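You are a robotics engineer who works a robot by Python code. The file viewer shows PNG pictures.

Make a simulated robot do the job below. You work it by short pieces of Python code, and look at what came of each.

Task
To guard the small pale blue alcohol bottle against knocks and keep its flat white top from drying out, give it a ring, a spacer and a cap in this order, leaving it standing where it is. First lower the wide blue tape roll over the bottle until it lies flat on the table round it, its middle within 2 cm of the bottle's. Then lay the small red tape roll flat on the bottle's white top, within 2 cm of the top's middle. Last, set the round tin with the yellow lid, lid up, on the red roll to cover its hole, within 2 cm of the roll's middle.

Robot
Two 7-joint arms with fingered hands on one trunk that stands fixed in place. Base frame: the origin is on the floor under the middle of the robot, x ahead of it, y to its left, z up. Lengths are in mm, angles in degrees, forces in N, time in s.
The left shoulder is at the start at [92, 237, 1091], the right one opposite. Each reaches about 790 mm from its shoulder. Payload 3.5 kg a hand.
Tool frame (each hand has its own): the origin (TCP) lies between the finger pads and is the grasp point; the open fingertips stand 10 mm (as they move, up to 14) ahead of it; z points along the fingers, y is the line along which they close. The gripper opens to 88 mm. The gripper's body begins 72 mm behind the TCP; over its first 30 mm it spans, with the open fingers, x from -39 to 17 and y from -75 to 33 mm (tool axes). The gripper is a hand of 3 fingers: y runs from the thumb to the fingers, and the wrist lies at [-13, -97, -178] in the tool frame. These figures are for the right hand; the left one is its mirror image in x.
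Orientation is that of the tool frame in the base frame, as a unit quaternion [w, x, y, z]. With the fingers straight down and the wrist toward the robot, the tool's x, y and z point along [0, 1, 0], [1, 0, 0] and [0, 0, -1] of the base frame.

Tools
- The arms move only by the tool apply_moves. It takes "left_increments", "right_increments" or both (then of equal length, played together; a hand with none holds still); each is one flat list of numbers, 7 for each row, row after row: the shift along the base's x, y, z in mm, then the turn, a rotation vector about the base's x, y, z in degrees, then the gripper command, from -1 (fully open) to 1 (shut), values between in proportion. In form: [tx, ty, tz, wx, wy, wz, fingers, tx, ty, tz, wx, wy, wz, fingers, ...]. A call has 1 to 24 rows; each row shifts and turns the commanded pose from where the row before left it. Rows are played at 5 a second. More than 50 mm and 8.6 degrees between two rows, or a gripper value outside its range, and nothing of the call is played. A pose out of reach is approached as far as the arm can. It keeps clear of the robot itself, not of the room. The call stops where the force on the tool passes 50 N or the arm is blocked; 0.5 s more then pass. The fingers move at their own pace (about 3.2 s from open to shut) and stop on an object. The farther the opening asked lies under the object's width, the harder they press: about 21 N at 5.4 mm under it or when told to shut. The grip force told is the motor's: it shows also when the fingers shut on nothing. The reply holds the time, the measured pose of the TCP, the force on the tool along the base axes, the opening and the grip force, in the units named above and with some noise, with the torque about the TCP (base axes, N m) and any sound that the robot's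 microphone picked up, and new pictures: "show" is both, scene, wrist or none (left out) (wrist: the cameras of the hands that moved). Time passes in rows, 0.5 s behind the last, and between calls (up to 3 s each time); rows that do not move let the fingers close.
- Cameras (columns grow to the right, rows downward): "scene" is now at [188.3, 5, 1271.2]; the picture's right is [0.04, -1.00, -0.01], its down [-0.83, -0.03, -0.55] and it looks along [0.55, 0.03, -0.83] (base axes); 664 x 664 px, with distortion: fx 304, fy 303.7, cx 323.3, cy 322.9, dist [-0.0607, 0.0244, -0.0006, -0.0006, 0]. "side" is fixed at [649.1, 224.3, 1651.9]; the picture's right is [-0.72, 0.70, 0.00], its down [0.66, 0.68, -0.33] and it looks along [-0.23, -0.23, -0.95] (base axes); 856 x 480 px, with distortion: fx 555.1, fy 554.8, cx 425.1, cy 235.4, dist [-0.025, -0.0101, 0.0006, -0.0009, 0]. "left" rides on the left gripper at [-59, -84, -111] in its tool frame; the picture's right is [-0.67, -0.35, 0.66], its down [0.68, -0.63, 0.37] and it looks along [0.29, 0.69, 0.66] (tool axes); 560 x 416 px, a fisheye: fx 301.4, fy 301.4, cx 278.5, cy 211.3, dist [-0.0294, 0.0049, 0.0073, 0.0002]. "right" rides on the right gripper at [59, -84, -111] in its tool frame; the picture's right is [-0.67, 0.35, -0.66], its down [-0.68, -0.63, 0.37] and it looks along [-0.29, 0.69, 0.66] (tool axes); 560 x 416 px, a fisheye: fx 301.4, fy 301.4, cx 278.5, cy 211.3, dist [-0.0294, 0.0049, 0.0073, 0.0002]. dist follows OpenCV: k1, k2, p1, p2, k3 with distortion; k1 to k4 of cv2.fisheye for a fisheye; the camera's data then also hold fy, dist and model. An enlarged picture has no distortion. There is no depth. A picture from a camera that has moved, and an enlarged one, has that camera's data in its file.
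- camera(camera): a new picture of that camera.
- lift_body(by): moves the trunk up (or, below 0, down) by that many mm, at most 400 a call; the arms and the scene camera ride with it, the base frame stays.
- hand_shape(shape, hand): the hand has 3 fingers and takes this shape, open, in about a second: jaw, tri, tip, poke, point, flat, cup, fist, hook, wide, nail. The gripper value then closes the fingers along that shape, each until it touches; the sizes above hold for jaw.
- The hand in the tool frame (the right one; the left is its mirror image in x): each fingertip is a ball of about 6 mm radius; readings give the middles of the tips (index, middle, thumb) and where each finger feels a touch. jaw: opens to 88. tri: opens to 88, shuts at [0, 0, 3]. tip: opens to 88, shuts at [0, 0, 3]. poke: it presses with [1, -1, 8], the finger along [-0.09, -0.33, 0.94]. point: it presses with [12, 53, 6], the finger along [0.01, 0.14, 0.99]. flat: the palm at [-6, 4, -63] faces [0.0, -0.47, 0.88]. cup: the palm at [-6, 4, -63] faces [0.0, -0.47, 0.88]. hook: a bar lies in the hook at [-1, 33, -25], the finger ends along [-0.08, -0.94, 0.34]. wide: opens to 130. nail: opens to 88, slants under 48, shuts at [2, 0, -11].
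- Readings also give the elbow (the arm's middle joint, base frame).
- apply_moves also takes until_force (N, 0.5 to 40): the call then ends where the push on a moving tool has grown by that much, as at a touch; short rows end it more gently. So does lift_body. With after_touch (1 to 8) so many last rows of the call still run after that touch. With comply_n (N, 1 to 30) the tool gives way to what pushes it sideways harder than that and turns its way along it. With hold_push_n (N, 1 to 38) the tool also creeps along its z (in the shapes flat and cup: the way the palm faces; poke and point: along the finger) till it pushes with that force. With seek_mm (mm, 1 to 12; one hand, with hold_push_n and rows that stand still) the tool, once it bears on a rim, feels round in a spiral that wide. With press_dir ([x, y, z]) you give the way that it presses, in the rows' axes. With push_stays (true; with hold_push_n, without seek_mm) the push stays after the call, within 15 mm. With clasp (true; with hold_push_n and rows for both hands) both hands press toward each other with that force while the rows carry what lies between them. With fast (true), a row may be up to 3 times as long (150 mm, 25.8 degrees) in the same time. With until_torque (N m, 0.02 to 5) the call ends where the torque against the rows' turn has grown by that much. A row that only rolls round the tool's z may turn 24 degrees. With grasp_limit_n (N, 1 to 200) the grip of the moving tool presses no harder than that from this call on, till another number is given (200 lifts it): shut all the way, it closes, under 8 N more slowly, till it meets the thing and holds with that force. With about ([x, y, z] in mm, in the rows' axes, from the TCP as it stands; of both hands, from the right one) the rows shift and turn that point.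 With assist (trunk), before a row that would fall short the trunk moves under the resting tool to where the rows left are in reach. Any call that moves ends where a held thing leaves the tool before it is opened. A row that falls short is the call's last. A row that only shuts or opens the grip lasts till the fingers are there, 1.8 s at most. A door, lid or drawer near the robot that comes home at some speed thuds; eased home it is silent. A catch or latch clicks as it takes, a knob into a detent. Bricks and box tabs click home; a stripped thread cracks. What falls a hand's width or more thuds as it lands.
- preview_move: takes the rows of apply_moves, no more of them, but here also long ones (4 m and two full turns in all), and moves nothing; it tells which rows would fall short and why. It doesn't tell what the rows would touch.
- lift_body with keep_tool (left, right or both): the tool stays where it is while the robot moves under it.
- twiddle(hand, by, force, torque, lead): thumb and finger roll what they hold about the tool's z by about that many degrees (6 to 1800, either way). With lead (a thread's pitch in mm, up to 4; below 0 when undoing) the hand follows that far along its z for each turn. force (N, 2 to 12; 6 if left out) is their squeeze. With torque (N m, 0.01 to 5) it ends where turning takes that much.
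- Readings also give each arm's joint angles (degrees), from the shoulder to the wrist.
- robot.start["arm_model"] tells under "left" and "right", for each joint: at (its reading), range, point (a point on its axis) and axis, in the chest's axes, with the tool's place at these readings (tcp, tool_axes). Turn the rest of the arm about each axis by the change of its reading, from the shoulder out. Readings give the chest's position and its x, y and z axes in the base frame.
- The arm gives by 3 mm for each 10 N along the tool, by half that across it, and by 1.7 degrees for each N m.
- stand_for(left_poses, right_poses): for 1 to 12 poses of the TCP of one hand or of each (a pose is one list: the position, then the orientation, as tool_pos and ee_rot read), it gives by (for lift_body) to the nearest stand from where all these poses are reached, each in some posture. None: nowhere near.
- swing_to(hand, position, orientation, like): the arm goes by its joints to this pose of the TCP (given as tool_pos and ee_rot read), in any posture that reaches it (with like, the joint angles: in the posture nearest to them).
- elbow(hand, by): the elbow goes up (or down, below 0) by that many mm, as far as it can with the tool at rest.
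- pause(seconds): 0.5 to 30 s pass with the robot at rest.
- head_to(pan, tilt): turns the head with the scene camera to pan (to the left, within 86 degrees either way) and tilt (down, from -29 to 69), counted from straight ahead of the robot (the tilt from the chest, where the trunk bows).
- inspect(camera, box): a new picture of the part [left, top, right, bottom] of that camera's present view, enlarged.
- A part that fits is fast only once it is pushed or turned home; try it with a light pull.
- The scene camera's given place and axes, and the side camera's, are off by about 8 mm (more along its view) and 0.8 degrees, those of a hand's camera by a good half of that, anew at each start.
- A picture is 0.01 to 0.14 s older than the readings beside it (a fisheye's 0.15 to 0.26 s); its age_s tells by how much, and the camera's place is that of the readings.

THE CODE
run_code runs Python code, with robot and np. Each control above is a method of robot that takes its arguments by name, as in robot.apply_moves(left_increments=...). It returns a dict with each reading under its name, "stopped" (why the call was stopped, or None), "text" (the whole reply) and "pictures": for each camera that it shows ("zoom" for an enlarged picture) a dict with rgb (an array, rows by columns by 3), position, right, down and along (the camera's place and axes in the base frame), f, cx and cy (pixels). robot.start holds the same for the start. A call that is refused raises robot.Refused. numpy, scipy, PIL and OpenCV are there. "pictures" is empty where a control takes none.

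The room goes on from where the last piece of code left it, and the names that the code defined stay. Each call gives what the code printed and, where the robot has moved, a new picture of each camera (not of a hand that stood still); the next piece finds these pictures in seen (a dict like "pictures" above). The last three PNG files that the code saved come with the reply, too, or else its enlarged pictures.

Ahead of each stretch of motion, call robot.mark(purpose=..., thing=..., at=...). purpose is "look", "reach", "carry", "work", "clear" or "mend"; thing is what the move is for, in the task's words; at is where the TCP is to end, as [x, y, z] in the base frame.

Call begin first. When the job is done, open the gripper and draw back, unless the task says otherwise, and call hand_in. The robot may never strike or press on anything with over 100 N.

Request:
begin()

```text
The code runs in /workdir/runs/start0.
time: 0.0
left_tool_pos: [432.1, 299.9, 1079.7]
left_ee_rot: [-0.001, 0.707, 0.707, 0.0]
left_wrist_force: [-0.1, 0.7, -0.1]
left_moment: [0.03, 0.0, 0.02]
left_width: 87.5
left_grip_force: 0.0
left_shape: jaw
left_fingertips: [[-5.5, 48.8, 1.7], [9.1, 50.4, 2.7], [0.3, -50.5, 0.9]]
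left_joint angles: [64.4, 103.2, -19.5, 129.7, 121.5, -97.1, 82.9]
left_elbow: [152.7, 521.0, 1181.6]
right_tool_pos: [503.6, -98.1, 1098.6]
right_ee_rot: [0.0, 0.707, 0.708, -0.001]
right_wrist_force: [0.5, 0.5, 0.0]
right_moment: [0.04, 0.0, -0.04]
right_width: 87.4
right_grip_force: 0.1
right_shape: jaw
right_fingertips: [[4.9, 49.4, 1.5], [-8.1, 50.1, 2.3], [-0.5, -50.1, 1.4]]
right_joint angles: [116.2, 62.3, -67.9, 113.2, 116.5, -110.1, 112.6]
right_elbow: [326.6, -386.9, 1227.7]
trunk travel left (down, up): [-172.0, 283.0]
chest position: [36.8, 0.6, 1090.1]
chest axes: [[0.977, -0.0002, -0.2131], [0.0, 1.0, -0.0008], [0.2131, 0.0007, 0.977]]
head pan, tilt: [2.6, 44.1]
at 0 s; pictures: scene, right, left, side
```

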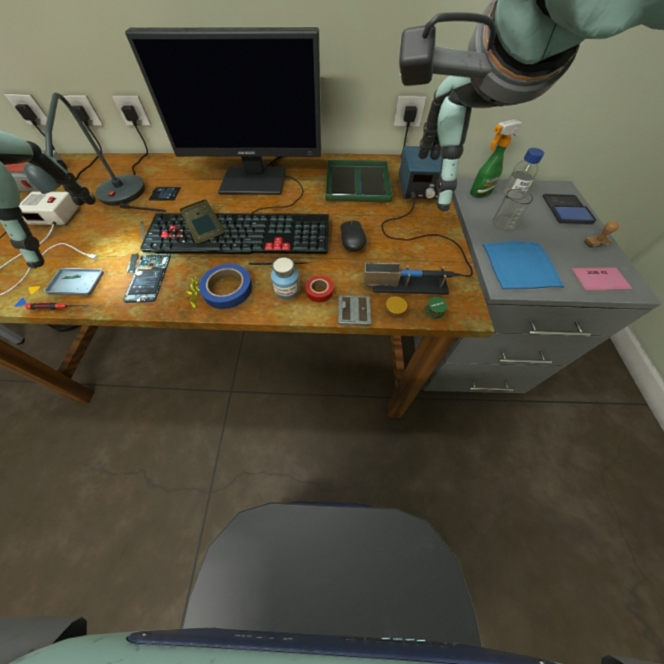

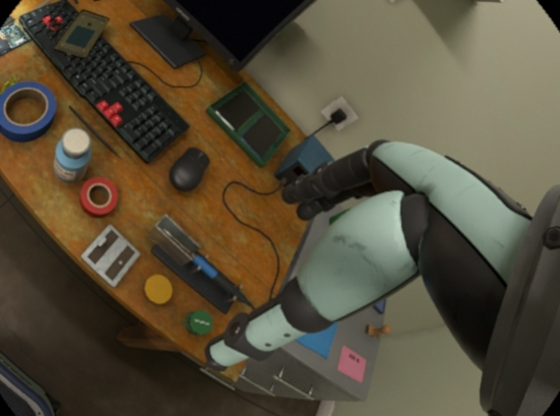

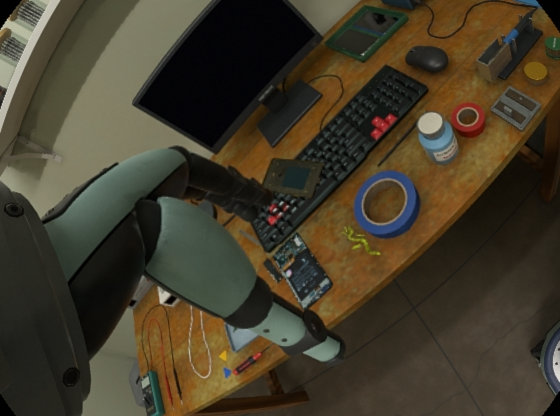

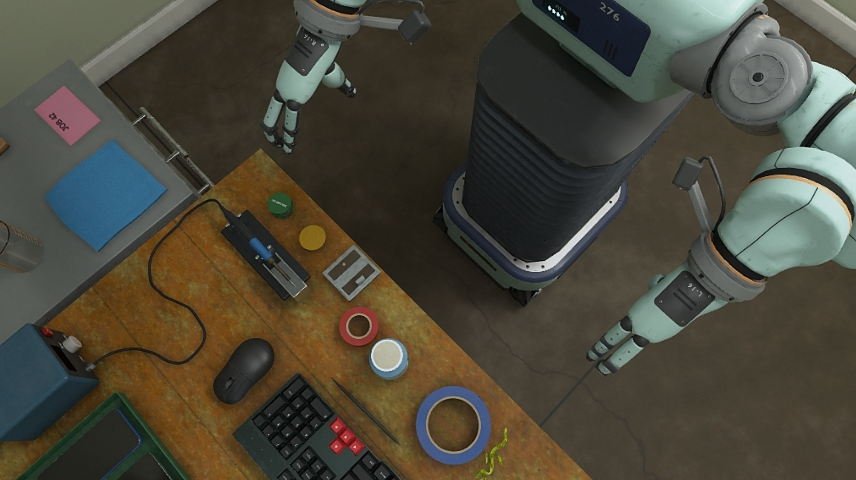

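```python
import pickle, cv2
from PIL import Image
print(robot.start.keys())
for k,v in robot.start['pictures'].items():
    print(k, {a:(b if a!='rgb' else b.shape) for a,b in v.items()})
print(robot.start['arm_model'])
z1=robot.inspect(camera='scene', box=[180,230,350,340])
print(z1['text'])
z2=robot.inspect(camera='side', box=[320,290,520,480])
z3=robot.inspect(camera='scene', box=[320,250,460,340])
for z in (z1,z2,z3):
    print({a:(b if a!='rgb' else b.shape) for a,b in z['pictures']['zoom'].items()})
```

```text
dict_keys(['stopped', 'text', 'time', 'left_tool_pos', 'left_ee_rot', 'left_wrist_force', 'left_moment', 'left_width', 'left_grip_force', 'left_shape', 'left_fingertips', 'left_joint angles', 'left_elbow', 'right_tool_pos', 'right_ee_rot', 'right_wrist_force', 'right_moment', 'right_width', 'right_grip_force', 'right_shape', 'right_fingertips', 'right_joint angles', 'right_elbow', 'trunk travel left (down, up)', 'chest position', 'chest axes', 'head pan, tilt', 'pictures', 'arm_model'])
scene {'position': array([ 188.3,    5. , 1271.2]), 'right': array([ 0.0441, -0.999 , -0.0089]), 'down': array([-0.832 , -0.0318, -0.5538]), 'along': array([ 0.553 ,  0.0318, -0.8326]), 'f': 304.0, 'cx': 323.3, 'cy': 322.9, 'fy': 303.7, 'dist': array([-0.0607,  0.0244, -0.0006, -0.0006,  0.    ]), 'model': 'radial', 'age_s': 0.052, 'rgb': (664, 664, 3)}
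right {'position': array([ 418.7,  -38.6, 1207.3]), 'right': array([ 0.3499, -0.6673,  0.6575]), 'down': array([-0.6291, -0.6874, -0.3628]), 'along': array([ 0.694 , -0.2867, -0.6604]), 'f': 301.4, 'cx': 278.5, 'cy': 211.3, 'fy': 301.4, 'dist': array([-0.0294,  0.0049,  0.0073,  0.0002]), 'model': 'fisheye', 'age_s': 0.25, 'rgb': (416, 560, 3)}
left {'position': array([ 349.1,  240.1, 1190.5]), 'right': array([-0.348 , -0.6715, -0.6541]), 'down': array([-0.631 ,  0.6838, -0.3663]), 'along': array([ 0.6933,  0.2853, -0.6618]), 'f': 301.4, 'cx': 278.5, 'cy': 211.3, 'fy': 301.4, 'dist': array([-0.0294,  0.0049,  0.0073,  0.0002]), 'model': 'fisheye', 'age_s': 0.203, 'rgb': (416, 560, 3)}
side {'position': array([ 649.1,  224.3, 1651.9]), 'right': array([-0.7157,  0.6984,  0.    ]), 'down': array([ 0.6601,  0.6765, -0.3265]), 'along': array([-0.228 , -0.2337, -0.9452]), 'f': 555.1, 'cx': 425.1, 'cy': 235.4, 'fy': 554.8, 'dist': array([-0.025 , -0.0101,  0.0006, -0.0009,  0.    ]), 'model': 'radial', 'age_s': 0.025, 'rgb': (480, 856, 3)}
{'left': {'at': [64.4, 103.23, -19.5, 129.71, 121.48, -97.11, 82.9], 'range': [[-66.0, 170.0], [-23.0, 147.0], [-147.0, 147.0], [2.0, 144.0], [-164.0, 164.0], [-164.0, 164.0], [-172.0, 172.0]], 'point': [[36.2, 172.2, 0.8], [54.1, 236.2, 11.7], [59.6, 323.1, 35.8], [92.9, 519.1, 111.5], [153.4, 463.8, 161.3], [251.2, 309.8, 228.3], [293.0, 309.8, 192.6]], 'axis': [[0.0011, -0.9551, -0.2962], [0.4293, -0.2671, 0.8628], [-0.0612, -0.9617, -0.2672], [0.7061, 0.1475, -0.6926], [-0.5035, 0.7922, -0.3447], [-0.9388, -0.1077, -0.3272], [-0.7594, -0.001, 0.6506]], 'slides': [False, False, False, False, False, False, False], 'tcp': [384.1, 297.3, 75.5], 'tool_axes': [[-0.001, 1.0, 0.0005], [0.9766, 0.0008, 0.2149], [0.2149, 0.0006, -0.9766]]}, 'right':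 {'at': [116.23, 62.35, -67.92, 113.2, 116.51, -110.09, 112.63], 'range': [[-66.0, 170.0], [-23.0, 147.0], [-147.0, 147.0], [2.0, 144.0], [-164.0, 164.0], [-164.0, 164.0], [-172.0, 172.0]], 'point': [[36.2, -173.8, 0.5], [54.0, -232.8, 28.0], [111.0, -285.7, 73.9], [256.2, -385.7, 193.0], [290.5, -302.9, 227.2], [317.5, -113.4, 261.1], [359.3, -113.4, 225.4]], 'axis': [[-0.0008, -0.9556, 0.2948], [0.4448, -0.2644, -0.8557], [0.631, -0.5856, 0.5089], [-0.6511, -0.043, 0.7578], [0.1391, 0.9747, 0.1749], [0.8994, 0.3342, 0.2818], [0.7597, 0.0007, -0.6503]], 'slides': [False, False, False, False, False, False, False], 'tcp': [450.4, -100.6, 108.3], 'tool_axes': [[-0.001, 1.0, -0.0002], [0.9766, 0.001, 0.2153], [0.2153, 0.0001, -0.9766]]}}
3.85 times; it has an f, cx and cy of its own
{'position': array([ 188.3,    5. , 1271.2]), 'right': array([ 0.0441, -0.999 , -0.0089]), 'down': array([-0.832 , -0.0318, -0.5538]), 'along': array([ 0.553 ,  0.0318, -0.8326]), 'f': 1170.1, 'cx': 560.3, 'cy': 480.2, 'age_s': 0.052, 'rgb': (664, 664, 3)}
{'position': array([ 649.1,  224.3, 1651.9]), 'right': array([-0.7157,  0.6984,  0.    ]), 'down': array([ 0.6601,  0.6765, -0.3265]), 'along': array([-0.228 , -0.2337, -0.9452]), 'f': 1389.3, 'cx': 440.4, 'cy': -137.0, 'age_s': 0.025, 'rgb': (479, 856, 3)}
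{'position': array([ 188.3,    5. , 1271.2]), 'right': array([ 0.0441, -0.999 , -0.0089]), 'down': array([-0.832 , -0.0318, -0.5538]), 'along': array([ 0.553 ,  0.0318, -0.8326]), 'f': 1420.7, 'cx': 15.5, 'cy': 464.2, 'age_s': 0.052, 'rgb': (664, 664, 3)}
at 0 s; pictures: 002_zoom.png, 003_zoom.png, 004_zoom.png
```

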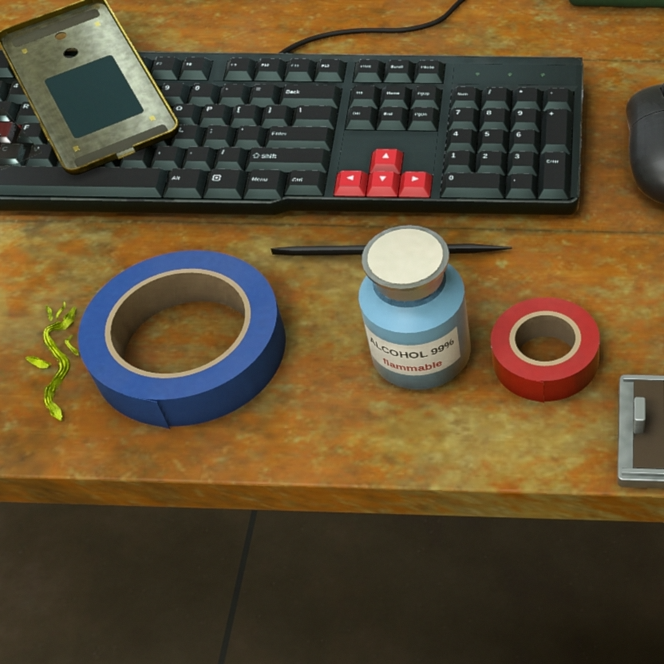

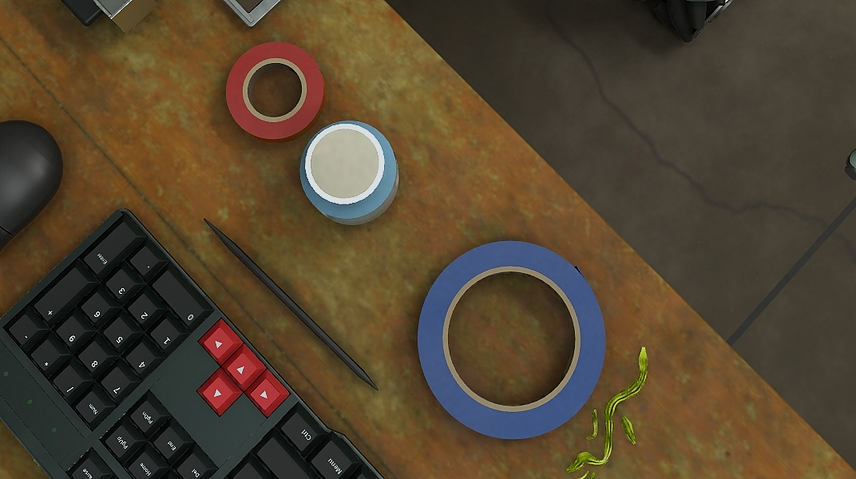

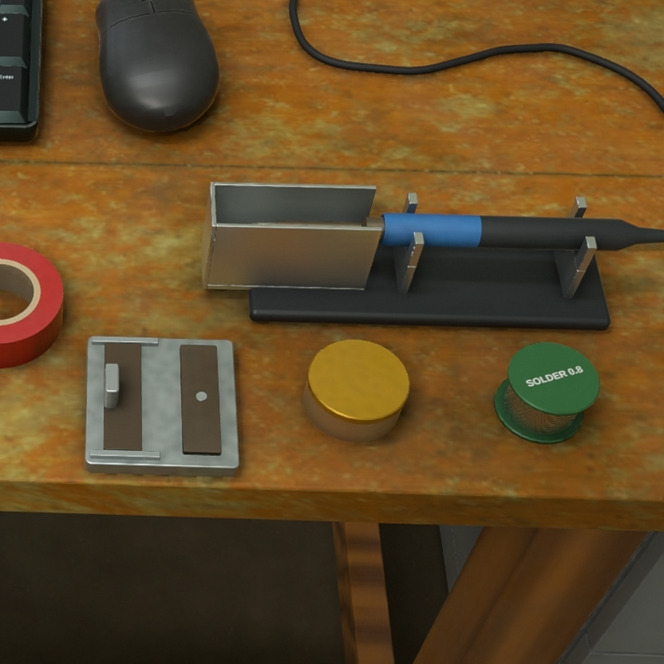

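```python
Z={}
Z['sc_a']=z1['pictures']['zoom']; Z['si_a']=z2['pictures']['zoom']; Z['sc_b']=z3['pictures']['zoom']
Z['si_b']=robot.inspect(camera='side', box=[240,170,400,310])['pictures']['zoom']
Z['l_a']=robot.inspect(camera='left', box=[340,85,510,250])['pictures']['zoom']
Z['r_a']=robot.inspect(camera='right', box=[0,70,150,230])['pictures']['zoom']
for k in ('si_b','l_a','r_a'):
    print(k,{a:(b if a!='rgb' else b.shape) for a,b in Z[k].items()})
```

```text
si_b {'position': array([ 649.1,  224.3, 1651.9]), 'right': array([-0.7157,  0.6984,  0.    ]), 'down': array([ 0.6601,  0.6765, -0.3265]), 'along': array([-0.228 , -0.2337, -0.9452]), 'f': 1893.0, 'cx': 787.1, 'cy': 224.0, 'age_s': 0.025, 'rgb': (479, 856, 3)}
l_a {'position': array([ 349.1,  240.1, 1190.5]), 'right': array([-0.348 , -0.6715, -0.6541]), 'down': array([-0.631 ,  0.6838, -0.3663]), 'along': array([ 0.6933,  0.2853, -0.6618]), 'f': 640.5, 'cx': -133.8, 'cy': 415.6, 'age_s': 0.203, 'rgb': (560, 560, 3)}
r_a {'position': array([ 418.7,  -38.6, 1207.3]), 'right': array([ 0.3499, -0.6673,  0.6575]), 'down': array([-0.6291, -0.6874, -0.3628]), 'along': array([ 0.694 , -0.2867, -0.6604]), 'f': 505.0, 'cx': 790.9, 'cy': 457.2, 'age_s': 0.25, 'rgb': (560, 560, 3)}
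at 0 s; pictures: 005_zoom.png, 006_zoom.png, 007_zoom.png
```

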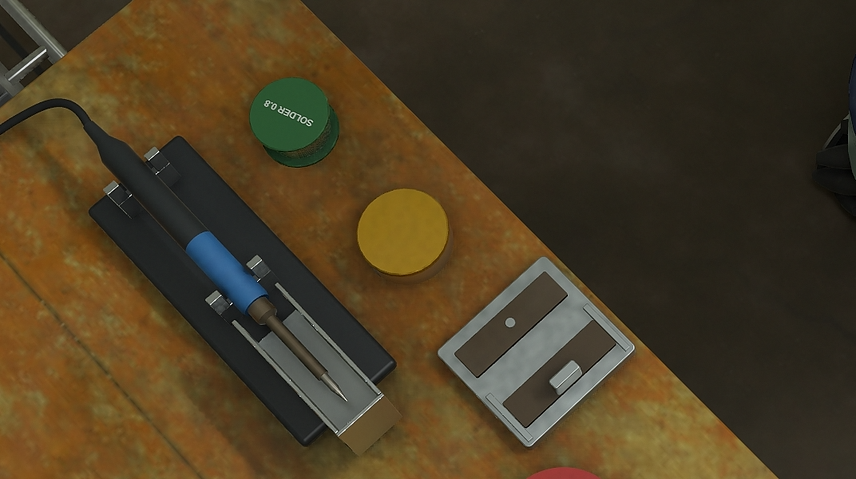

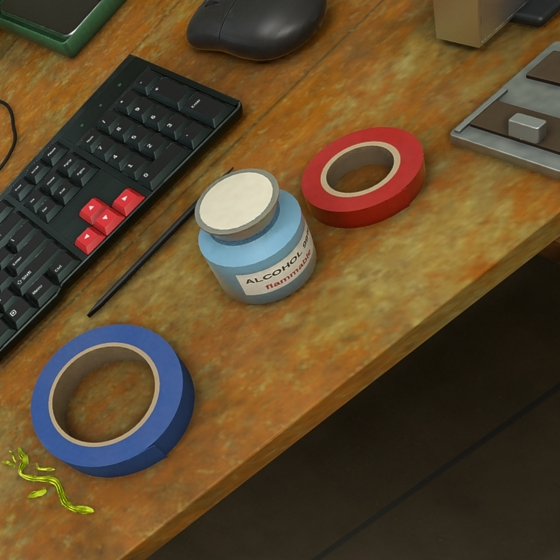

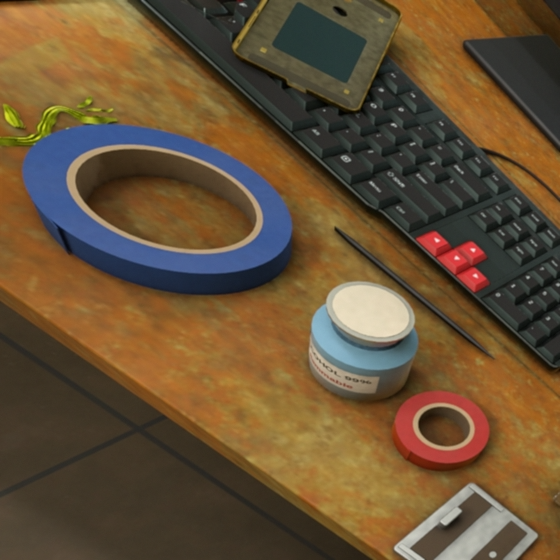

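```python
Z['r_b']=robot.inspect(camera='right', box=[75,210,225,350])['pictures']['zoom']
Z['l_b']=robot.inspect(camera='left', box=[440,30,560,150])['pictures']['zoom']
def ray(c,u,v):
    if 'dist' in c:
        K=np.array([[c['f'],0,c['cx']],[0,c.get('fy',c['f']),c['cy']],[0,0,1]])
        p=np.array([[[u,v]]],float)
        if c['model']=='fisheye': x,y=cv2.fisheye.undistortPoints(p,K,np.array(c['dist'],float))[0,0]
        else: x,y=cv2.undistortPoints(p,K,np.array(c['dist'],float))[0,0]
    else:
        x=(u-c['cx'])/c['f']; y=(v-c['cy'])/c['f']
    d=x*c['right']+y*c['down']+c['along']
    return np.array(c['position'],float), d/np.linalg.norm(d)
def onz(c,u,v,z):
    o,d=ray(c,u,v); return o+d*(z-o[2])/d[2]
def tri(obs):
    A=np.zeros((3,3));b=np.zeros(3);rs=[]
    for c,u,v in obs:
        o,d=ray(c,u,v);M=np.eye(3)-np.outer(d,d);A+=M;b+=M@o;rs.append((o,d,M))
    p=np.linalg.solve(A,b)
    return p.round(1),[round(float(np.linalg.norm(M@(p-o))),1) for o,d,M in rs]
def proj(c,P):
    P=np.atleast_2d(P).astype(float)-c['position']
    X=np.stack([P@c['right'],P@c['down'],P@c['along']],1)
    if 'dist' in c:
        K=np.array([[c['f'],0,c['cx']],[0,c.get('fy',c['f']),c['cy']],[0,0,1]])
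        if c['model']=='fisheye': return cv2.fisheye.projectPoints(X[None],np.zeros(3),np.zeros(3),K,np.array(c['dist'],float))[0][0]
        return cv2.projectPoints(X,np.zeros(3),np.zeros(3),K,np.array(c['dist'],float))[0][:,0]
    return np.stack([c['f']*X[:,0]/X[:,2]+c['cx'],c['f']*X[:,1]/X[:,2]+c['cy']],1)
print('blue',tri([(Z['sc_a'],178,323),(Z['si_a'],511,339),(Z['l_a'],104,394),(Z['r_a'],165,198)]))
print('bottle',tri([(Z['sc_a'],405.5,257),(Z['si_a'],344.5,163.5),(Z['l_a'],237,202),(Z['r_a'],370,311)]))
print('red',tri([(Z['sc_a'],545,338),(Z['si_a'],275,90),(Z['l_a'],360,169),(Z['r_a'],443,426)]))
print('spudger tip',tri([(Z['sc_a'],512,248),(Z['si_a'],204,218),(Z['l_a'],234,168),(Z['r_a'],494,358)]))
print('spudger tip2',tri([(Z['sc_a'],272,251),(Z['si_a'],377,389),(Z['l_a'],89,315),(Z['r_a'],335,229)]))
print('tin',tri([(Z['sc_b'],359,380),(Z['si_b'],402,231)]))
```

```text
blue (array([614.8, 248.9, 780.8]), [7.7, 4.2, 3.9, 8.0])
bottle (array([618.2, 113.7, 834. ]), [6.6, 2.5, 3.3, 6.3])
red (array([616.4,  41.6, 774.3]), [5.6, 2.4, 3.8, 5.8])
spudger tip (array([701.7,  66.7, 757.8]), [5.9, 2.2, 3.3, 5.7])
spudger tip2 (array([693.3, 213.6, 758.8]), [6.6, 3.2, 4.0, 5.7])
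tin (array([ 574.3, -125.5,  766. ]), [0.4, 0.4])
at 0 s; pictures: 008_zoom.png, 009_zoom.png
```

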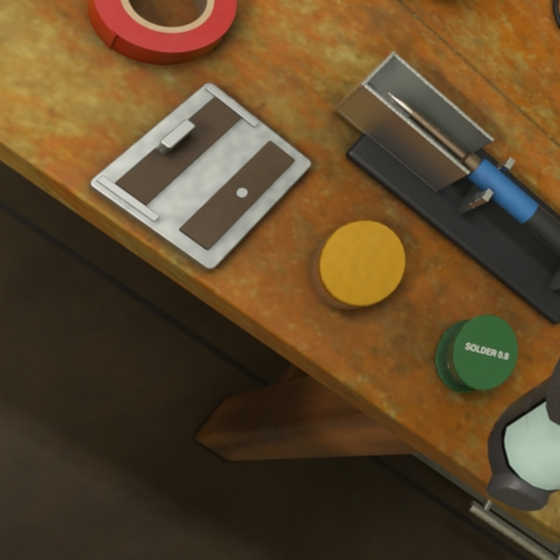

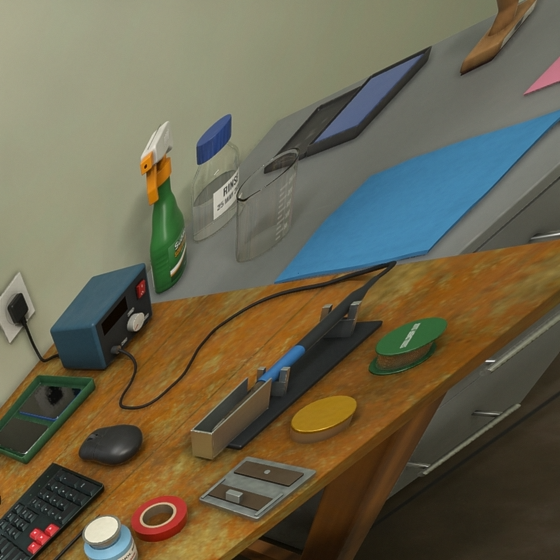

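```python
Z['si_rh']=robot.inspect(camera='side', box=[240,60,380,170])['pictures']['zoom']
Z['si_lh']=robot.inspect(camera='side', box=[570,260,720,390])['pictures']['zoom']
Z['sc_rh']=robot.inspect(camera='scene', box=[385,105,495,215])['pictures']['zoom']
from scipy.spatial.transform import Rotation as R
def Rq(q): return R.from_quat([q[1],q[2],q[3],q[0]])
def tips(r,h):
    return np.array(r[h+'_tool_pos'])+Rq(r[h+'_ee_rot']).apply(np.array(r[h+'_fingertips']))
s=robot.start
for k,h in (('si_rh','right'),('si_lh','left'),('sc_rh','right')):
    c=Z[k]; im=c['rgb'].copy()
    T=tips(s,h); uv=proj(c,T)
    for p,t in zip(uv,T):
        rr=6*c['f']/((t-c['position'])@c['along'])
        cv2.circle(im,(int(p[0]),int(p[1])),int(rr),(255,0,0),1)
    print(k,uv.round(1))
    Image.fromarray(im).save(k+'.png')
```

```text
si_rh [[336.3 387. ]
 [302.9 358.3]
 [608.1 142.6]]
si_lh [[226.8 353.3]
 [262.4 396. ]
 [465.1 124. ]]
sc_rh [[230.6 257.9]
 [295.  261.1]
 [349.4 557.7]]
at 0 s; pictures: si_rh.png, si_lh.png, sc_rh.png
```

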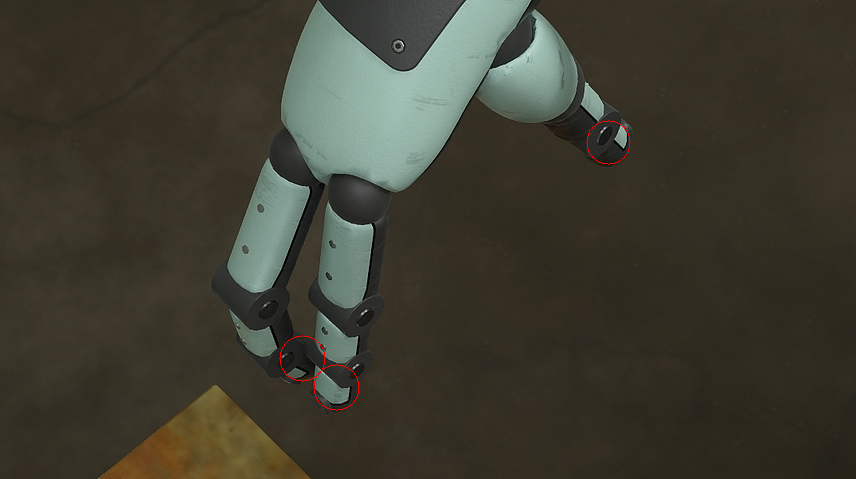

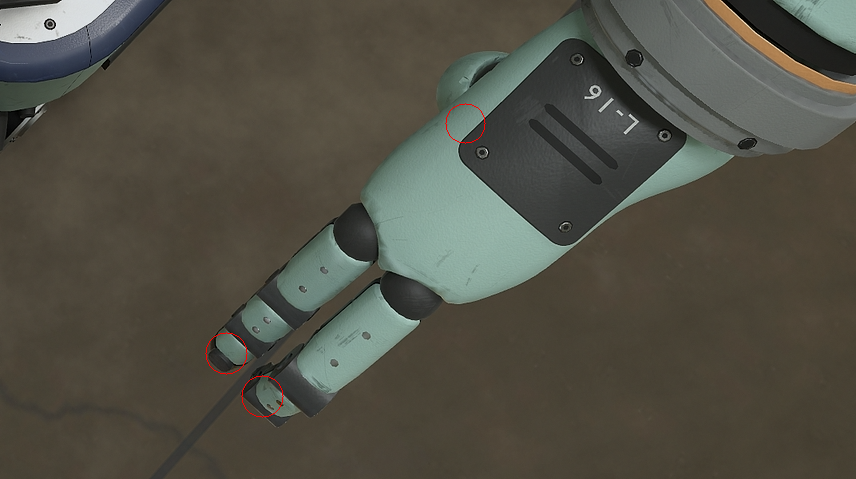

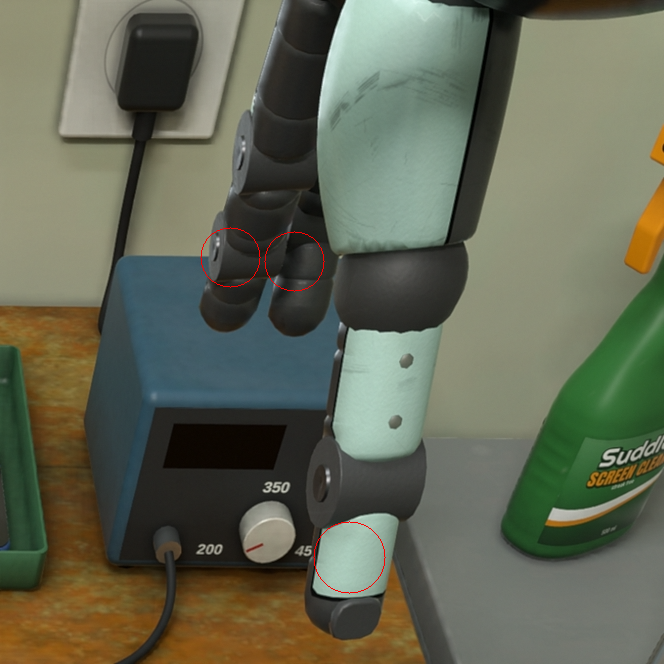

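```python
Z['r_f']=robot.inspect(camera='right', box=[180,160,400,380])['pictures']['zoom']
Z['l_f']=robot.inspect(camera='left', box=[160,160,380,380])['pictures']['zoom']
Z['sc_lh']=robot.inspect(camera='scene', box=[0,140,130,280])['pictures']['zoom']
for k,h in (('r_f','right'),('l_f','left'),('sc_lh','left')):
    c=Z[k]; im=cv2.resize(c['rgb'],None,fx=2,fy=2,interpolation=cv2.INTER_CUBIC)
    im=(255*(im/255.)**0.65).astype(np.uint8)
    T=tips(s,h); uv=proj(c,T)
    for p,t in zip(uv,T):
        rr=6*c['f']/((t-c['position'])@c['along'])
        cv2.circle(im,(int(2*p[0]+.5),int(2*p[1]+.5)),int(2*rr),(255,0,0),1)
    print(k,uv.round(1))
    Image.fromarray(im).save(k+'.png')
```

```text
r_f [[285.2  96.5]
 [313.  127.1]
 [134.7 452.7]]
l_f [[273.4 104.6]
 [241.3 137. ]
 [424.  467. ]]
sc_lh [[399.6 256.2]
 [346.9 255. ]
 [118.8 544.4]]
at 0 s; pictures: r_f.png, l_f.png, sc_lh.png
```

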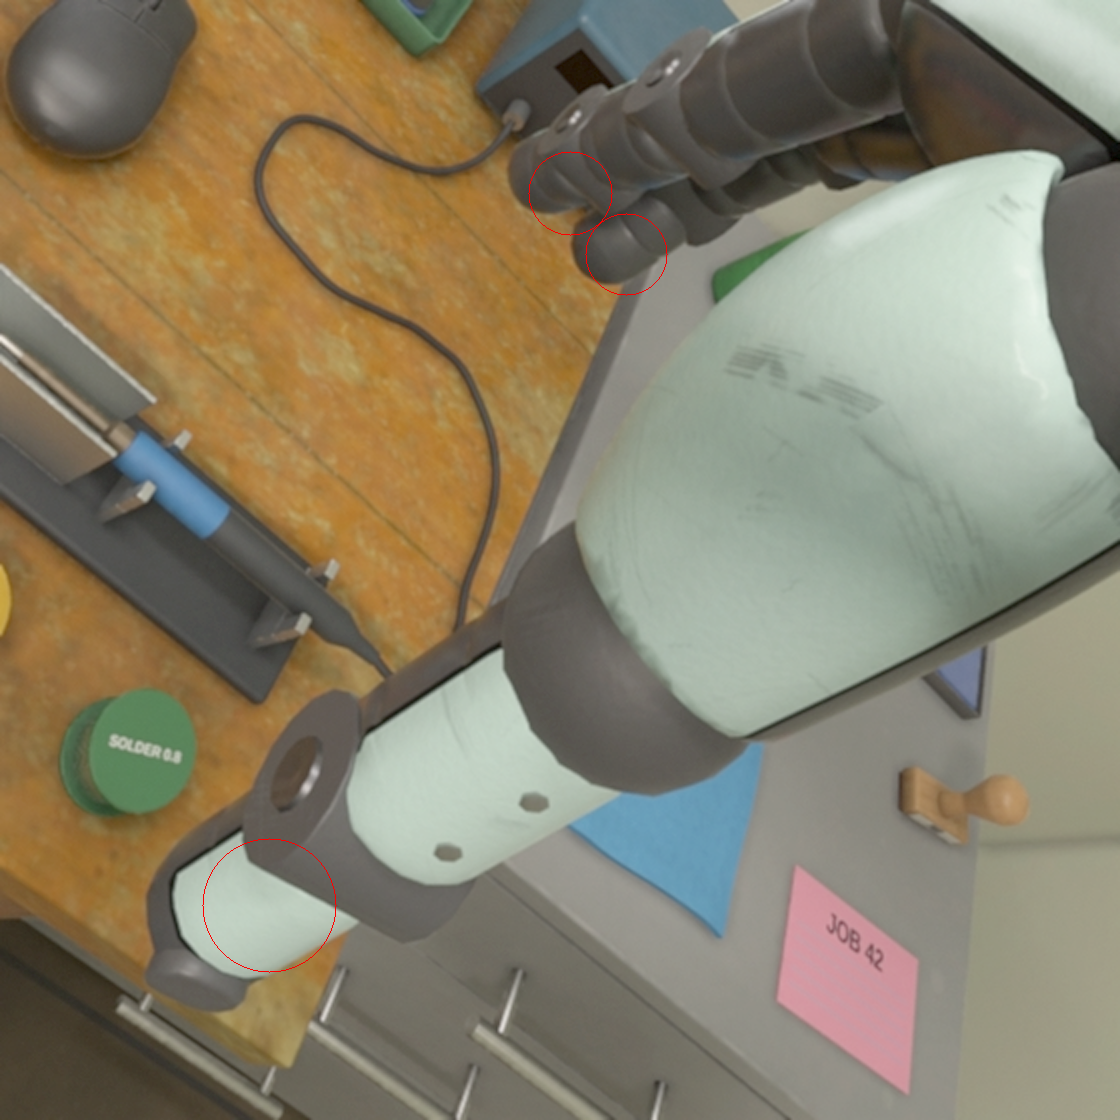

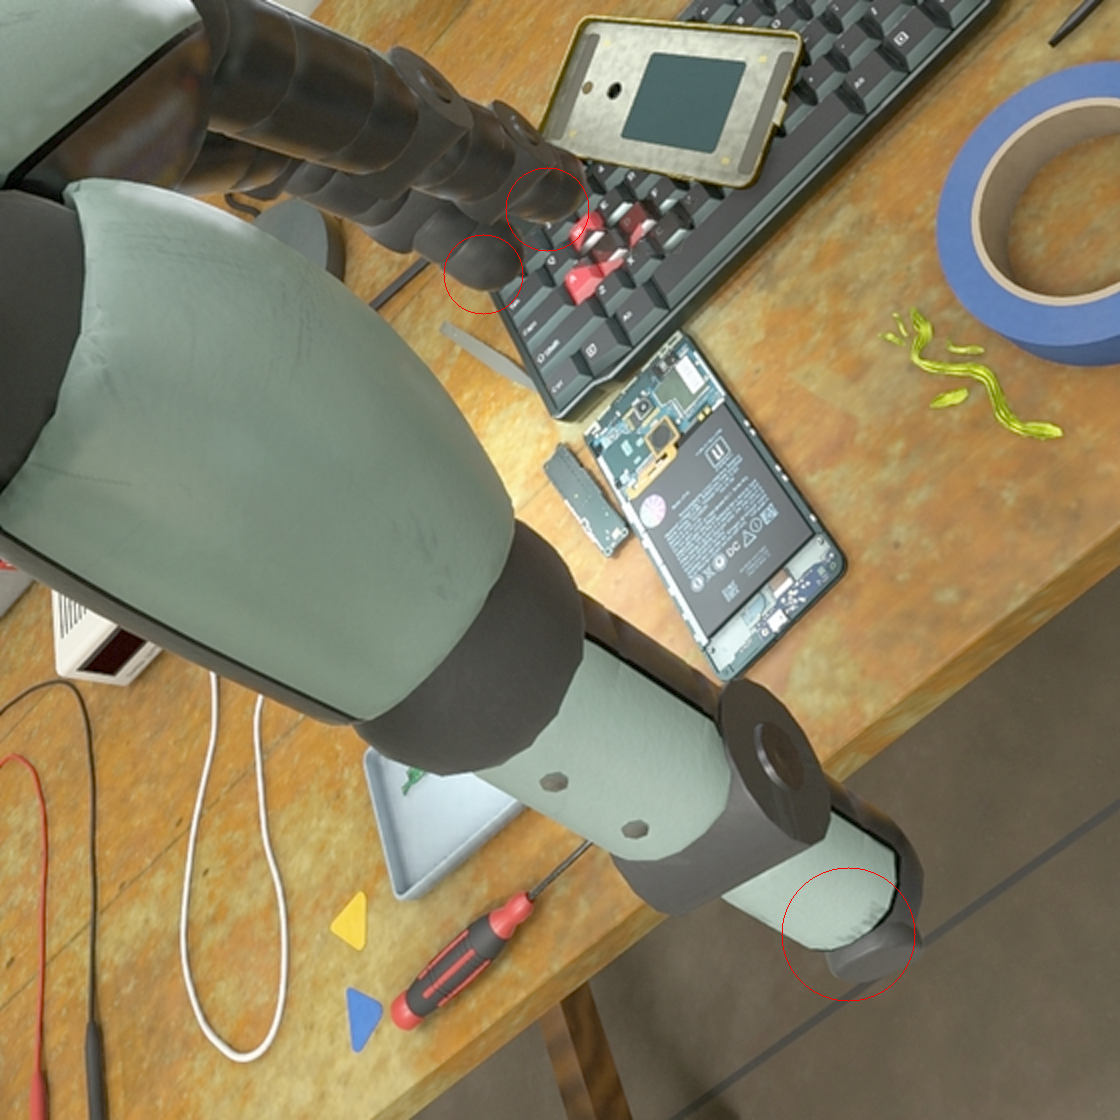

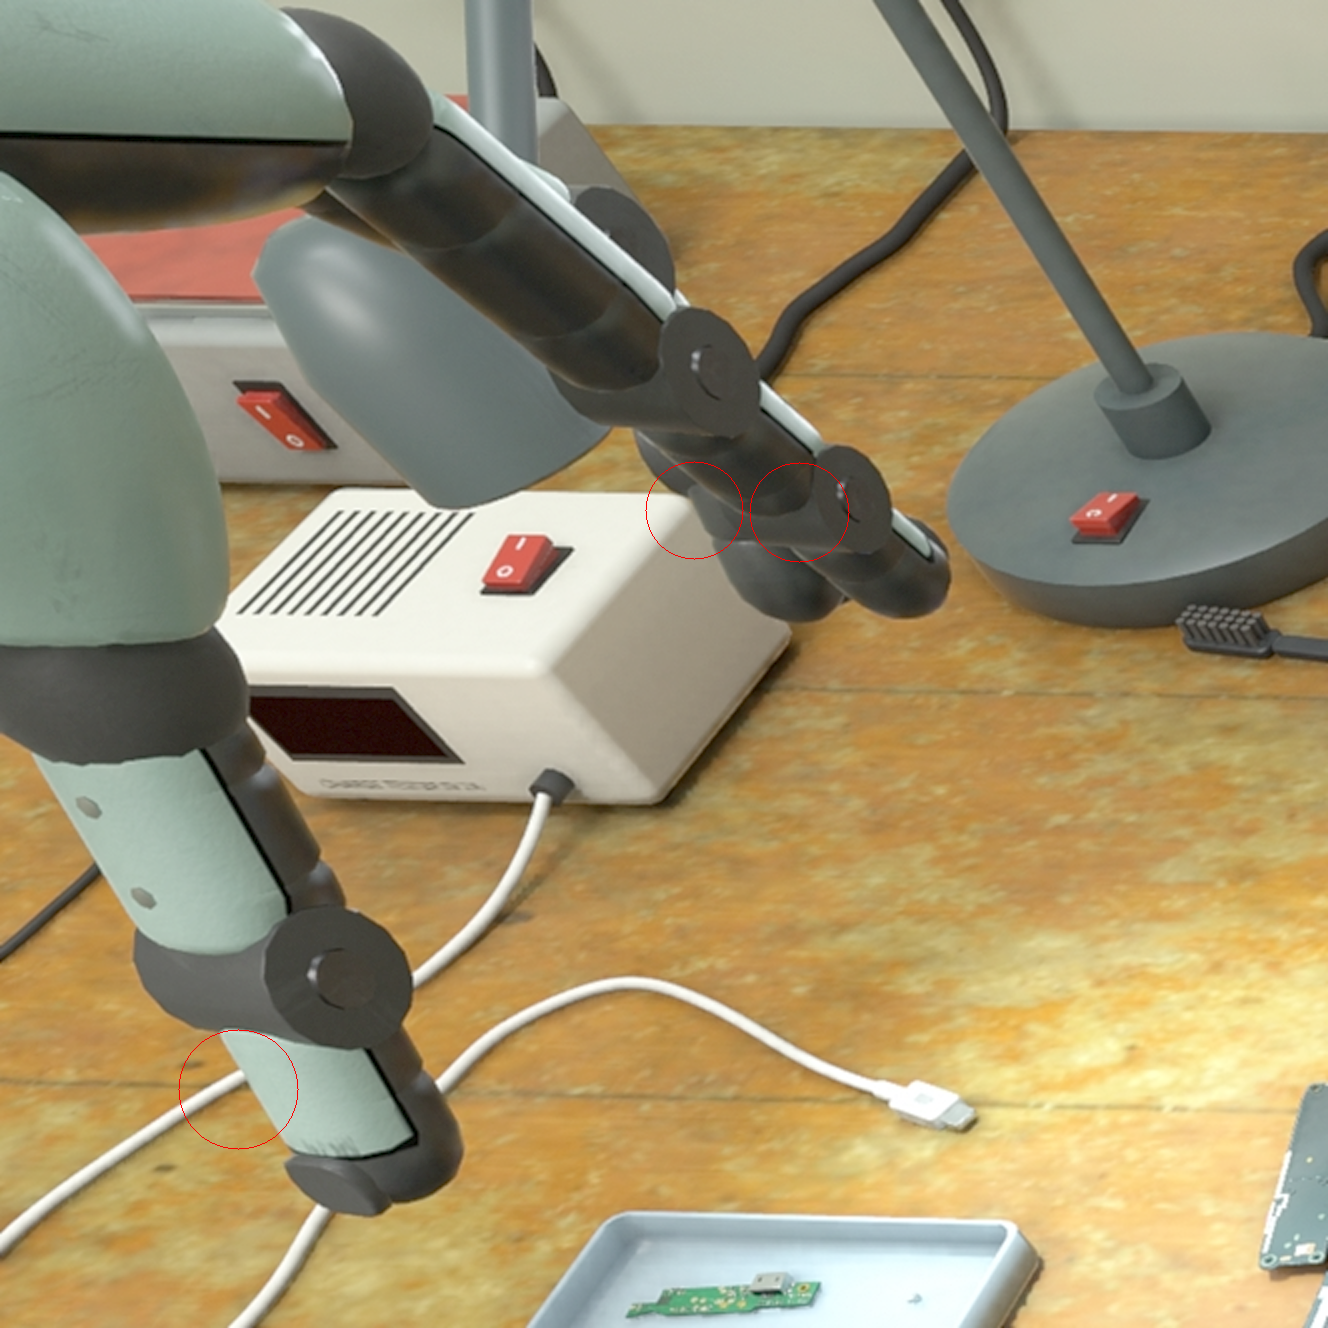

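```python
from scipy.optimize import least_squares
from scipy import ndimage as ndi
CAM={'sc':0,'si':1,'l':2,'r':3}
def cid(k): return CAM[k.split('_')[0]]
corr=np.zeros((4,6))
def fix(c,d):
    A=np.stack([c['right'],c['down'],c['along']],1)
    u,_,vt=np.linalg.svd(A);A=u@vt
    B=A@R.from_rotvec(np.radians(d[3:])).as_matrix()
    o=dict(c);o['position']=c['position']+A@d[:3];o['right'],o['down'],o['along']=B.T
    return o
def C(k,cr=None): return fix(Z[k],(corr if cr is None else cr)[cid(k)])
def onzv(c,uv,z):
    uv=np.atleast_2d(uv)
    d=((uv[:,0]-c['cx'])/c['f'])[:,None]*c['right']+((uv[:,1]-c['cy'])/c['f'])[:,None]*c['down']+c['along']
    return c['position']+d*((z-c['position'][2])/d[:,2])[:,None]
X0,X1,Y0,Y1=520,1000,-300,450
def rect(c,z):
    xs,ys=np.meshgrid(np.arange(X0,X1,1.),np.arange(Y0,Y1,1.),indexing='ij')
    P=np.stack([xs.ravel(),ys.ravel(),np.full(xs.size,z)],1)
    uv=proj(c,P).astype(np.float32)
    im=cv2.remap(cv2.GaussianBlur(c['rgb'],(0,0),0.8),uv[:,0].reshape(xs.shape),uv[:,1].reshape(xs.shape),cv2.INTER_LINEAR)
    return im
Z['si_c']=robot.inspect(camera='side', box=[60,230,330,420])['pictures']['zoom']
Z['sc_c']=robot.inspect(camera='scene', box=[320,170,480,280])['pictures']['zoom']
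Z['r_c']=robot.inspect(camera='right', box=[100,90,260,250])['pictures']['zoom']
keys=['sc_a','sc_b','sc_c','si_a','si_b','si_c','l_a','l_f','r_a','r_b','r_c','r_f']
def wood(im):
    h=cv2.cvtColor(im,cv2.COLOR_RGB2HSV)
    return (h[...,0]>=10)&(h[...,0]<=30)&(h[...,1]>90)&(h[...,2]>60)
def prep(k,z):
    im=rect(C(k),z); m=wood(im)
    g=np.log(im[...,1].astype(np.float32)+5); g=g-cv2.GaussianBlur(g,(0,0),5)
    return g,cv2.erode(cv2.morphologyEx(m.astype(np.uint8),cv2.MORPH_CLOSE,np.ones((3,3))),np.ones((41,41)))>0
def matches(keys,z,S=20,only=None):
    G={k:prep(k,z) for k in keys}; M=[]
    for i,a in enumerate(keys):
        for b in keys[i+1:]:
            if np.linalg.norm(Z[a]['position']-Z[b]['position'])<20: continue
            if only and a not in only and b not in only: continue
            pa=[];pb=[]
            for x in range(40,X1-X0-40,14):
                for y in range(40,Y1-Y0-40,14):
                    if not(G[a][1][x,y]): continue
                    r=cv2.matchTemplate(G[b][0][x-14-S:x+15+S,y-14-S:y+15+S],G[a][0][x-14:x+15,y-14:y+15],cv2.TM_CCOEFF_NORMED)
                    i0,j0=np.unravel_index(r.argmax(),r.shape)
                    if r.max()<0.75 or min(i0,j0)<1 or max(i0,j0)>2*S-1 or not G[b][1][x+i0-S,y+j0-S]: continue
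                    di=0.5*(r[i0-1,j0]-r[i0+1,j0])/(r[i0-1,j0]-2*r[i0,j0]+r[i0+1,j0]); dj=0.5*(r[i0,j0-1]-r[i0,j0+1])/(r[i0,j0-1]-2*r[i0,j0]+r[i0,j0+1])
                    pa.append([X0+x,Y0+y,z]);pb.append([X0+x+i0-S+di,Y0+y+j0-S+dj,z])
            if len(pa)>2: M.append((a,b,proj(C(a),np.array(pa)),proj(C(b),np.array(pb))))
    return M
M=matches(keys,755.)
print([(a,b,len(p)) for a,b,p,q in M])
FT=[('r_f',tips(s,'right'),np.array([[549,172],[612,243],[215,925]])/2),('l_f',tips(s,'left'),np.array([[548,183],[483,250],[857,897]])/2),
('sc_lh',tips(s,'left'),np.array([[900,567],[792,570],[398,1140]])/2),('sc_rh',tips(s,'right'),np.array([[229,303],[298,307],[343,600.]]))]
sig=np.array([[5,5,8,.5,.5,.5],[5,5,8,.5,.5,.5],[3,3,4,.3,.3,.3],[3,3,4,.3,.3,.3]])
def res(p,parts=False):
    cr=p[:24].reshape(4,6);zt=p[24];cc={k:C(k,cr) for k in Z}
    r1=np.concatenate([(onzv(cc[a],ua,zt)-onzv(cc[b],ub,zt))[:,:2].ravel()/0.5 for a,b,ua,ub in M])
    r2=np.concatenate([((proj(cc[k],T)-uv)*(((T-cc[k]['position'])@cc[k]['along'])/cc[k]['f'])[:,None]).ravel()/1.0 for k,T,uv in FT])
    r3=(cr/sig).ravel()
    return (r1,r2,r3) if parts else np.concatenate([r1,r2,r3])
o=least_squares(res,np.r_[np.zeros(24),755],loss='soft_l1')
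np.set_printoptions(suppress=True,precision=2,linewidth=150)
corr=o.x[:24].reshape(4,6);ZT=o.x[24];print(corr,ZT)
r1,r2,r3=res(o.x,True);print(np.std(r1)*.5,np.median(abs(r1))*.5,r2)
print(np.sqrt(np.diag(np.linalg.inv(o.jac.T@o.jac))))
for n,ob in dict(blue=[(178,323),(511,339),(104,394),(165,198)],bottle=[(405.5,257),(344.5,163.5),(237,202),(370,311)],red=[(545,338),(275,90),(360,169),(443,426)],sp1=[(512,248),(204,218),(234,168),(494,358)],sp2=[(272,251),(377,389),(89,315),(335,229)]).items():
    print(n,tri([(C(k),*uv) for k,uv in zip(['sc_a','si_a','l_a','r_a'],ob)]))
print('tin',tri([(C('sc_b'),359,380),(C('si_b'),402,231),(C('r_b'),363,263)]))
```

```text
[('sc_a', 'si_a', 24), ('sc_a', 'si_c', 10), ('sc_a', 'l_a', 39), ('sc_a', 'l_f', 3), ('sc_a', 'r_a', 26), ('sc_a', 'r_c', 23), ('sc_b', 'si_a', 17), ('sc_b', 'si_b', 15), ('sc_b', 'si_c', 70), ('sc_b', 'l_a', 17), ('sc_b', 'r_b', 21), ('sc_b', 'r_c', 51), ('sc_b', 'r_f', 53), ('sc_c', 'si_a', 17), ('sc_c', 'si_b', 7), ('sc_c', 'si_c', 111), ('sc_c', 'l_a', 22), ('sc_c', 'r_b', 13), ('sc_c', 'r_c', 86), ('sc_c', 'r_f', 92), ('si_a', 'l_a', 38), ('si_a', 'l_f', 3), ('si_a', 'r_a', 18), ('si_a', 'r_b', 5), ('si_a', 'r_c', 27), ('si_b', 'r_b', 17), ('si_b', 'r_c', 6), ('si_b', 'r_f', 15), ('si_c', 'l_a', 27), ('si_c', 'r_a', 7), ('si_c', 'r_b', 26), ('si_c', 'r_c', 81), ('si_c', 'r_f', 103), ('l_a', 'r_a', 25), ('l_a', 'r_b', 4), ('l_a', 'r_c', 36), ('l_f', 'r_a', 13)]
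[[ -5.99  -4.26 -10.17  -0.11   0.15   0.13]
 [  8.28  -8.68   7.54  -0.52  -0.46   0.55]
 [  1.45   2.78  -3.29   0.04  -0.21   0.06]
 [  1.24   2.03   1.7    0.06   0.4    0.03]] 757.877935416692
1.2609183064523681 0.06606080812532866 [ 0.62  1.03 -0.33 -0.23  2.47 -2.65 -0.8   1.25 -0.5   0.87 -2.39 -1.04 -0.09  1.53  0.46  0.83 -1.9   1.22  1.5   0.09  0.16 -0.14  1.86  0.42]
[1.15 0.57 0.75 0.03 0.09 0.11 1.68 1.98 2.54 0.08 0.1  0.13 0.83 0.73 1.38 0.1  0.07 0.09 0.66 0.59 1.39 0.1  0.07 0.09 2.86]
blue (array([615.1, 248.7, 782.2]), [0.6, 1.7, 1.7, 2.1])
bottle (array([617.4, 113.4, 836.7]), [0.5, 0.4, 0.8, 0.6])
red (array([615.9,  41.3, 776.6]), [0.4, 0.5, 0.5, 0.5])
sp1 (array([701. ,  66. , 760.8]), [0.4, 0.0, 0.8, 0.9])
sp2 (array([693.3, 212.9, 760.9]), [0.3, 0.4, 0.5, 0.2])
tin (array([ 571.9, -122.4,  774.4]), [0.2, 0.2, 0.3])
at 0 s; pictures: 016_zoom.png, 017_zoom.png, 018_zoom.png
```

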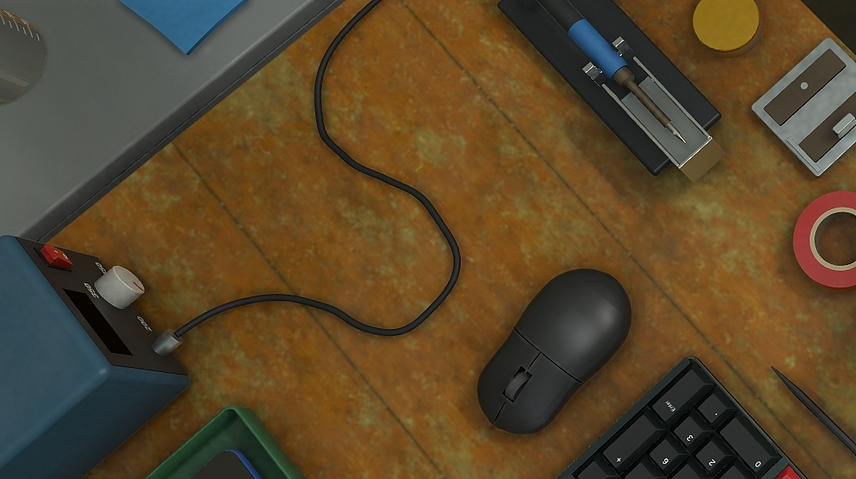

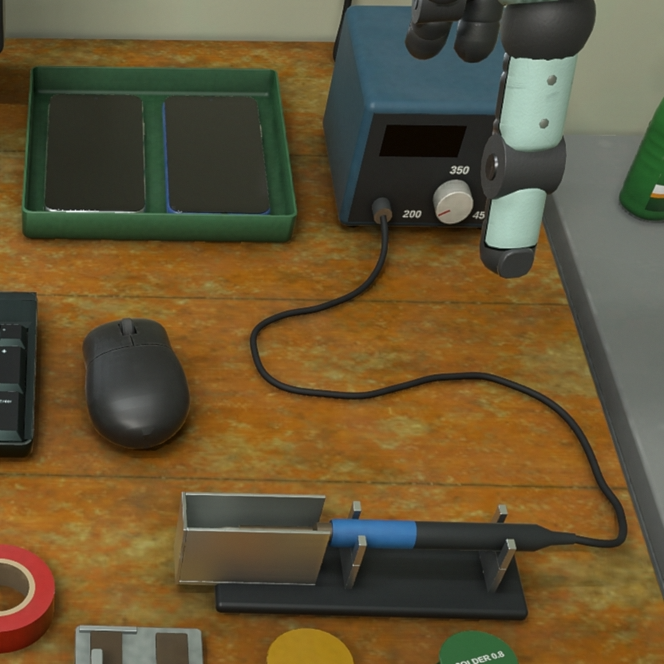

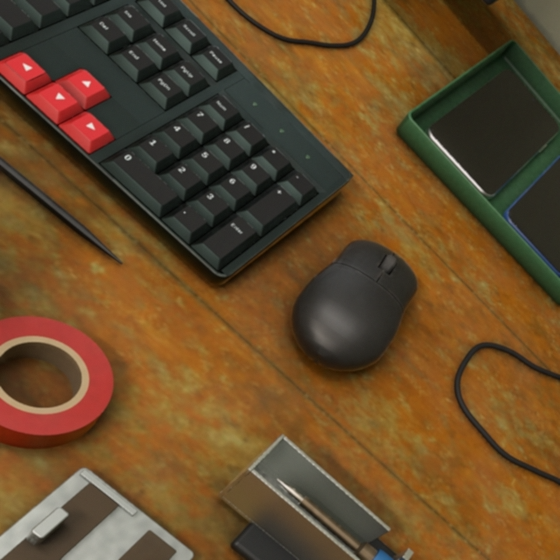

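```python
def circ(p,n=90,a0=0,a1=360):
    t=np.radians(np.linspace(a0,a1,n,endpoint=False));return np.stack([p[0]+p[3]*np.cos(t),p[1]+p[3]*np.sin(t),np.full(n,p[2])],1)
def edges(c,p,w=1.5,n=72):
    im=cv2.GaussianBlur(c['rgb'].astype(np.float32),(0,0),0.8);dr=np.linspace(-w,w,31)
    UV=np.stack([proj(c,circ([p[0],p[1],p[2],p[3]+d],n)) for d in dr]).astype(np.float32)
    S=cv2.remap(im,UV[...,0],UV[...,1],cv2.INTER_LINEAR)
    g=np.linalg.norm(np.gradient(ndi.gaussian_filter1d(S,1.5,axis=0),axis=0),axis=2);i=g.argmax(0)
    ok=(i>0)&(i<30)&(g.max(0)>0.4*np.median(g.max(0)))
    return UV[i,np.arange(n)][ok]
def fitc(ks,p,ws=(1.5,1.2,1.0),fixz=None):
    p=np.array(p,float)
    for w in ws:
        E=[(C(k),edges(C(k),p,w)) for k in ks]
        f=lambda q:np.concatenate([np.linalg.norm(onzv(c,e,q[2])[:,:2]-q[:2],axis=1)-q[3] for c,e in E]+([[100*(q[2]-fixz)]] if fixz else []))
        o=least_squares(f,p,loss='soft_l1',f_scale=0.2);p=o.x
    return p,round(float(np.median(abs(o.fun))),2)
A=['sc_a','si_a','l_a','r_a']
F={}
for n,p,ks in [('blue_core',[615,248,782,41.5],A),('blue_in',[615,248,782,38],A),('blue_out',[615,248,782,56.5],A),('top',[617.4,113.4,836.7,22.5],A),('topw',[617.4,113.4,836.7,19.5],A),('red_core',[616,41.3,776.6,20],A),('red_in',[616,41.3,776.6,16.5],A),('red_out',[616,41.3,776.6,31],A),('tin',[572,-122.4,774.4,21.5],['sc_b','si_b','r_b'])]:
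    F[n],e=fitc(ks,p);print(n,F[n],e)
def draw(k,cs,name,sc=2):
    c=C(k);im=cv2.resize(c['rgb'],None,fx=sc,fy=sc,interpolation=cv2.INTER_CUBIC)
    for p in cs:
        for u in proj(c,circ(p,120)): cv2.circle(im,(int(round(sc*u[0]+(sc-1)/2)),int(round(sc*u[1]+(sc-1)/2))),1,(0,255,0),-1)
    Image.fromarray(im).save(name)
def atz(p,z,r=None): return [p[0],p[1],z,r or p[3]]
cs=[F['blue_in'],F['blue_out'],atz(F['blue_out'],ZT),F['top'],atz(F['top'],ZT,28),atz(F['top'],ZT+52,28),F['red_out'],atz(F['red_out'],ZT),F['tin'],atz(F['tin'],ZT)]
draw('sc_a',cs,'a.png');draw('sc_b',cs,'b.png');draw('si_a',cs,'c.png')
```

```text
blue_core [616.28 248.46 782.83  40.6 ] 0.12
blue_in [616.28 248.44 782.81  37.44] 0.11
blue_out [616.25 248.46 782.84  55.38] 0.12
top [617.88 113.31 837.44  22.72] 0.13
topw [617.82 113.34 837.91  19.65] 0.13
red_core [616.33  41.16 776.82  20.2 ] 0.09
red_in [616.36  41.16 776.76  17.01] 0.08
red_out [616.31  41.18 776.73  30.7 ] 0.12
tin [ 571.94 -121.98  775.5    22.13] 0.13
at 0 s; pictures: a.png, b.png, c.png
```

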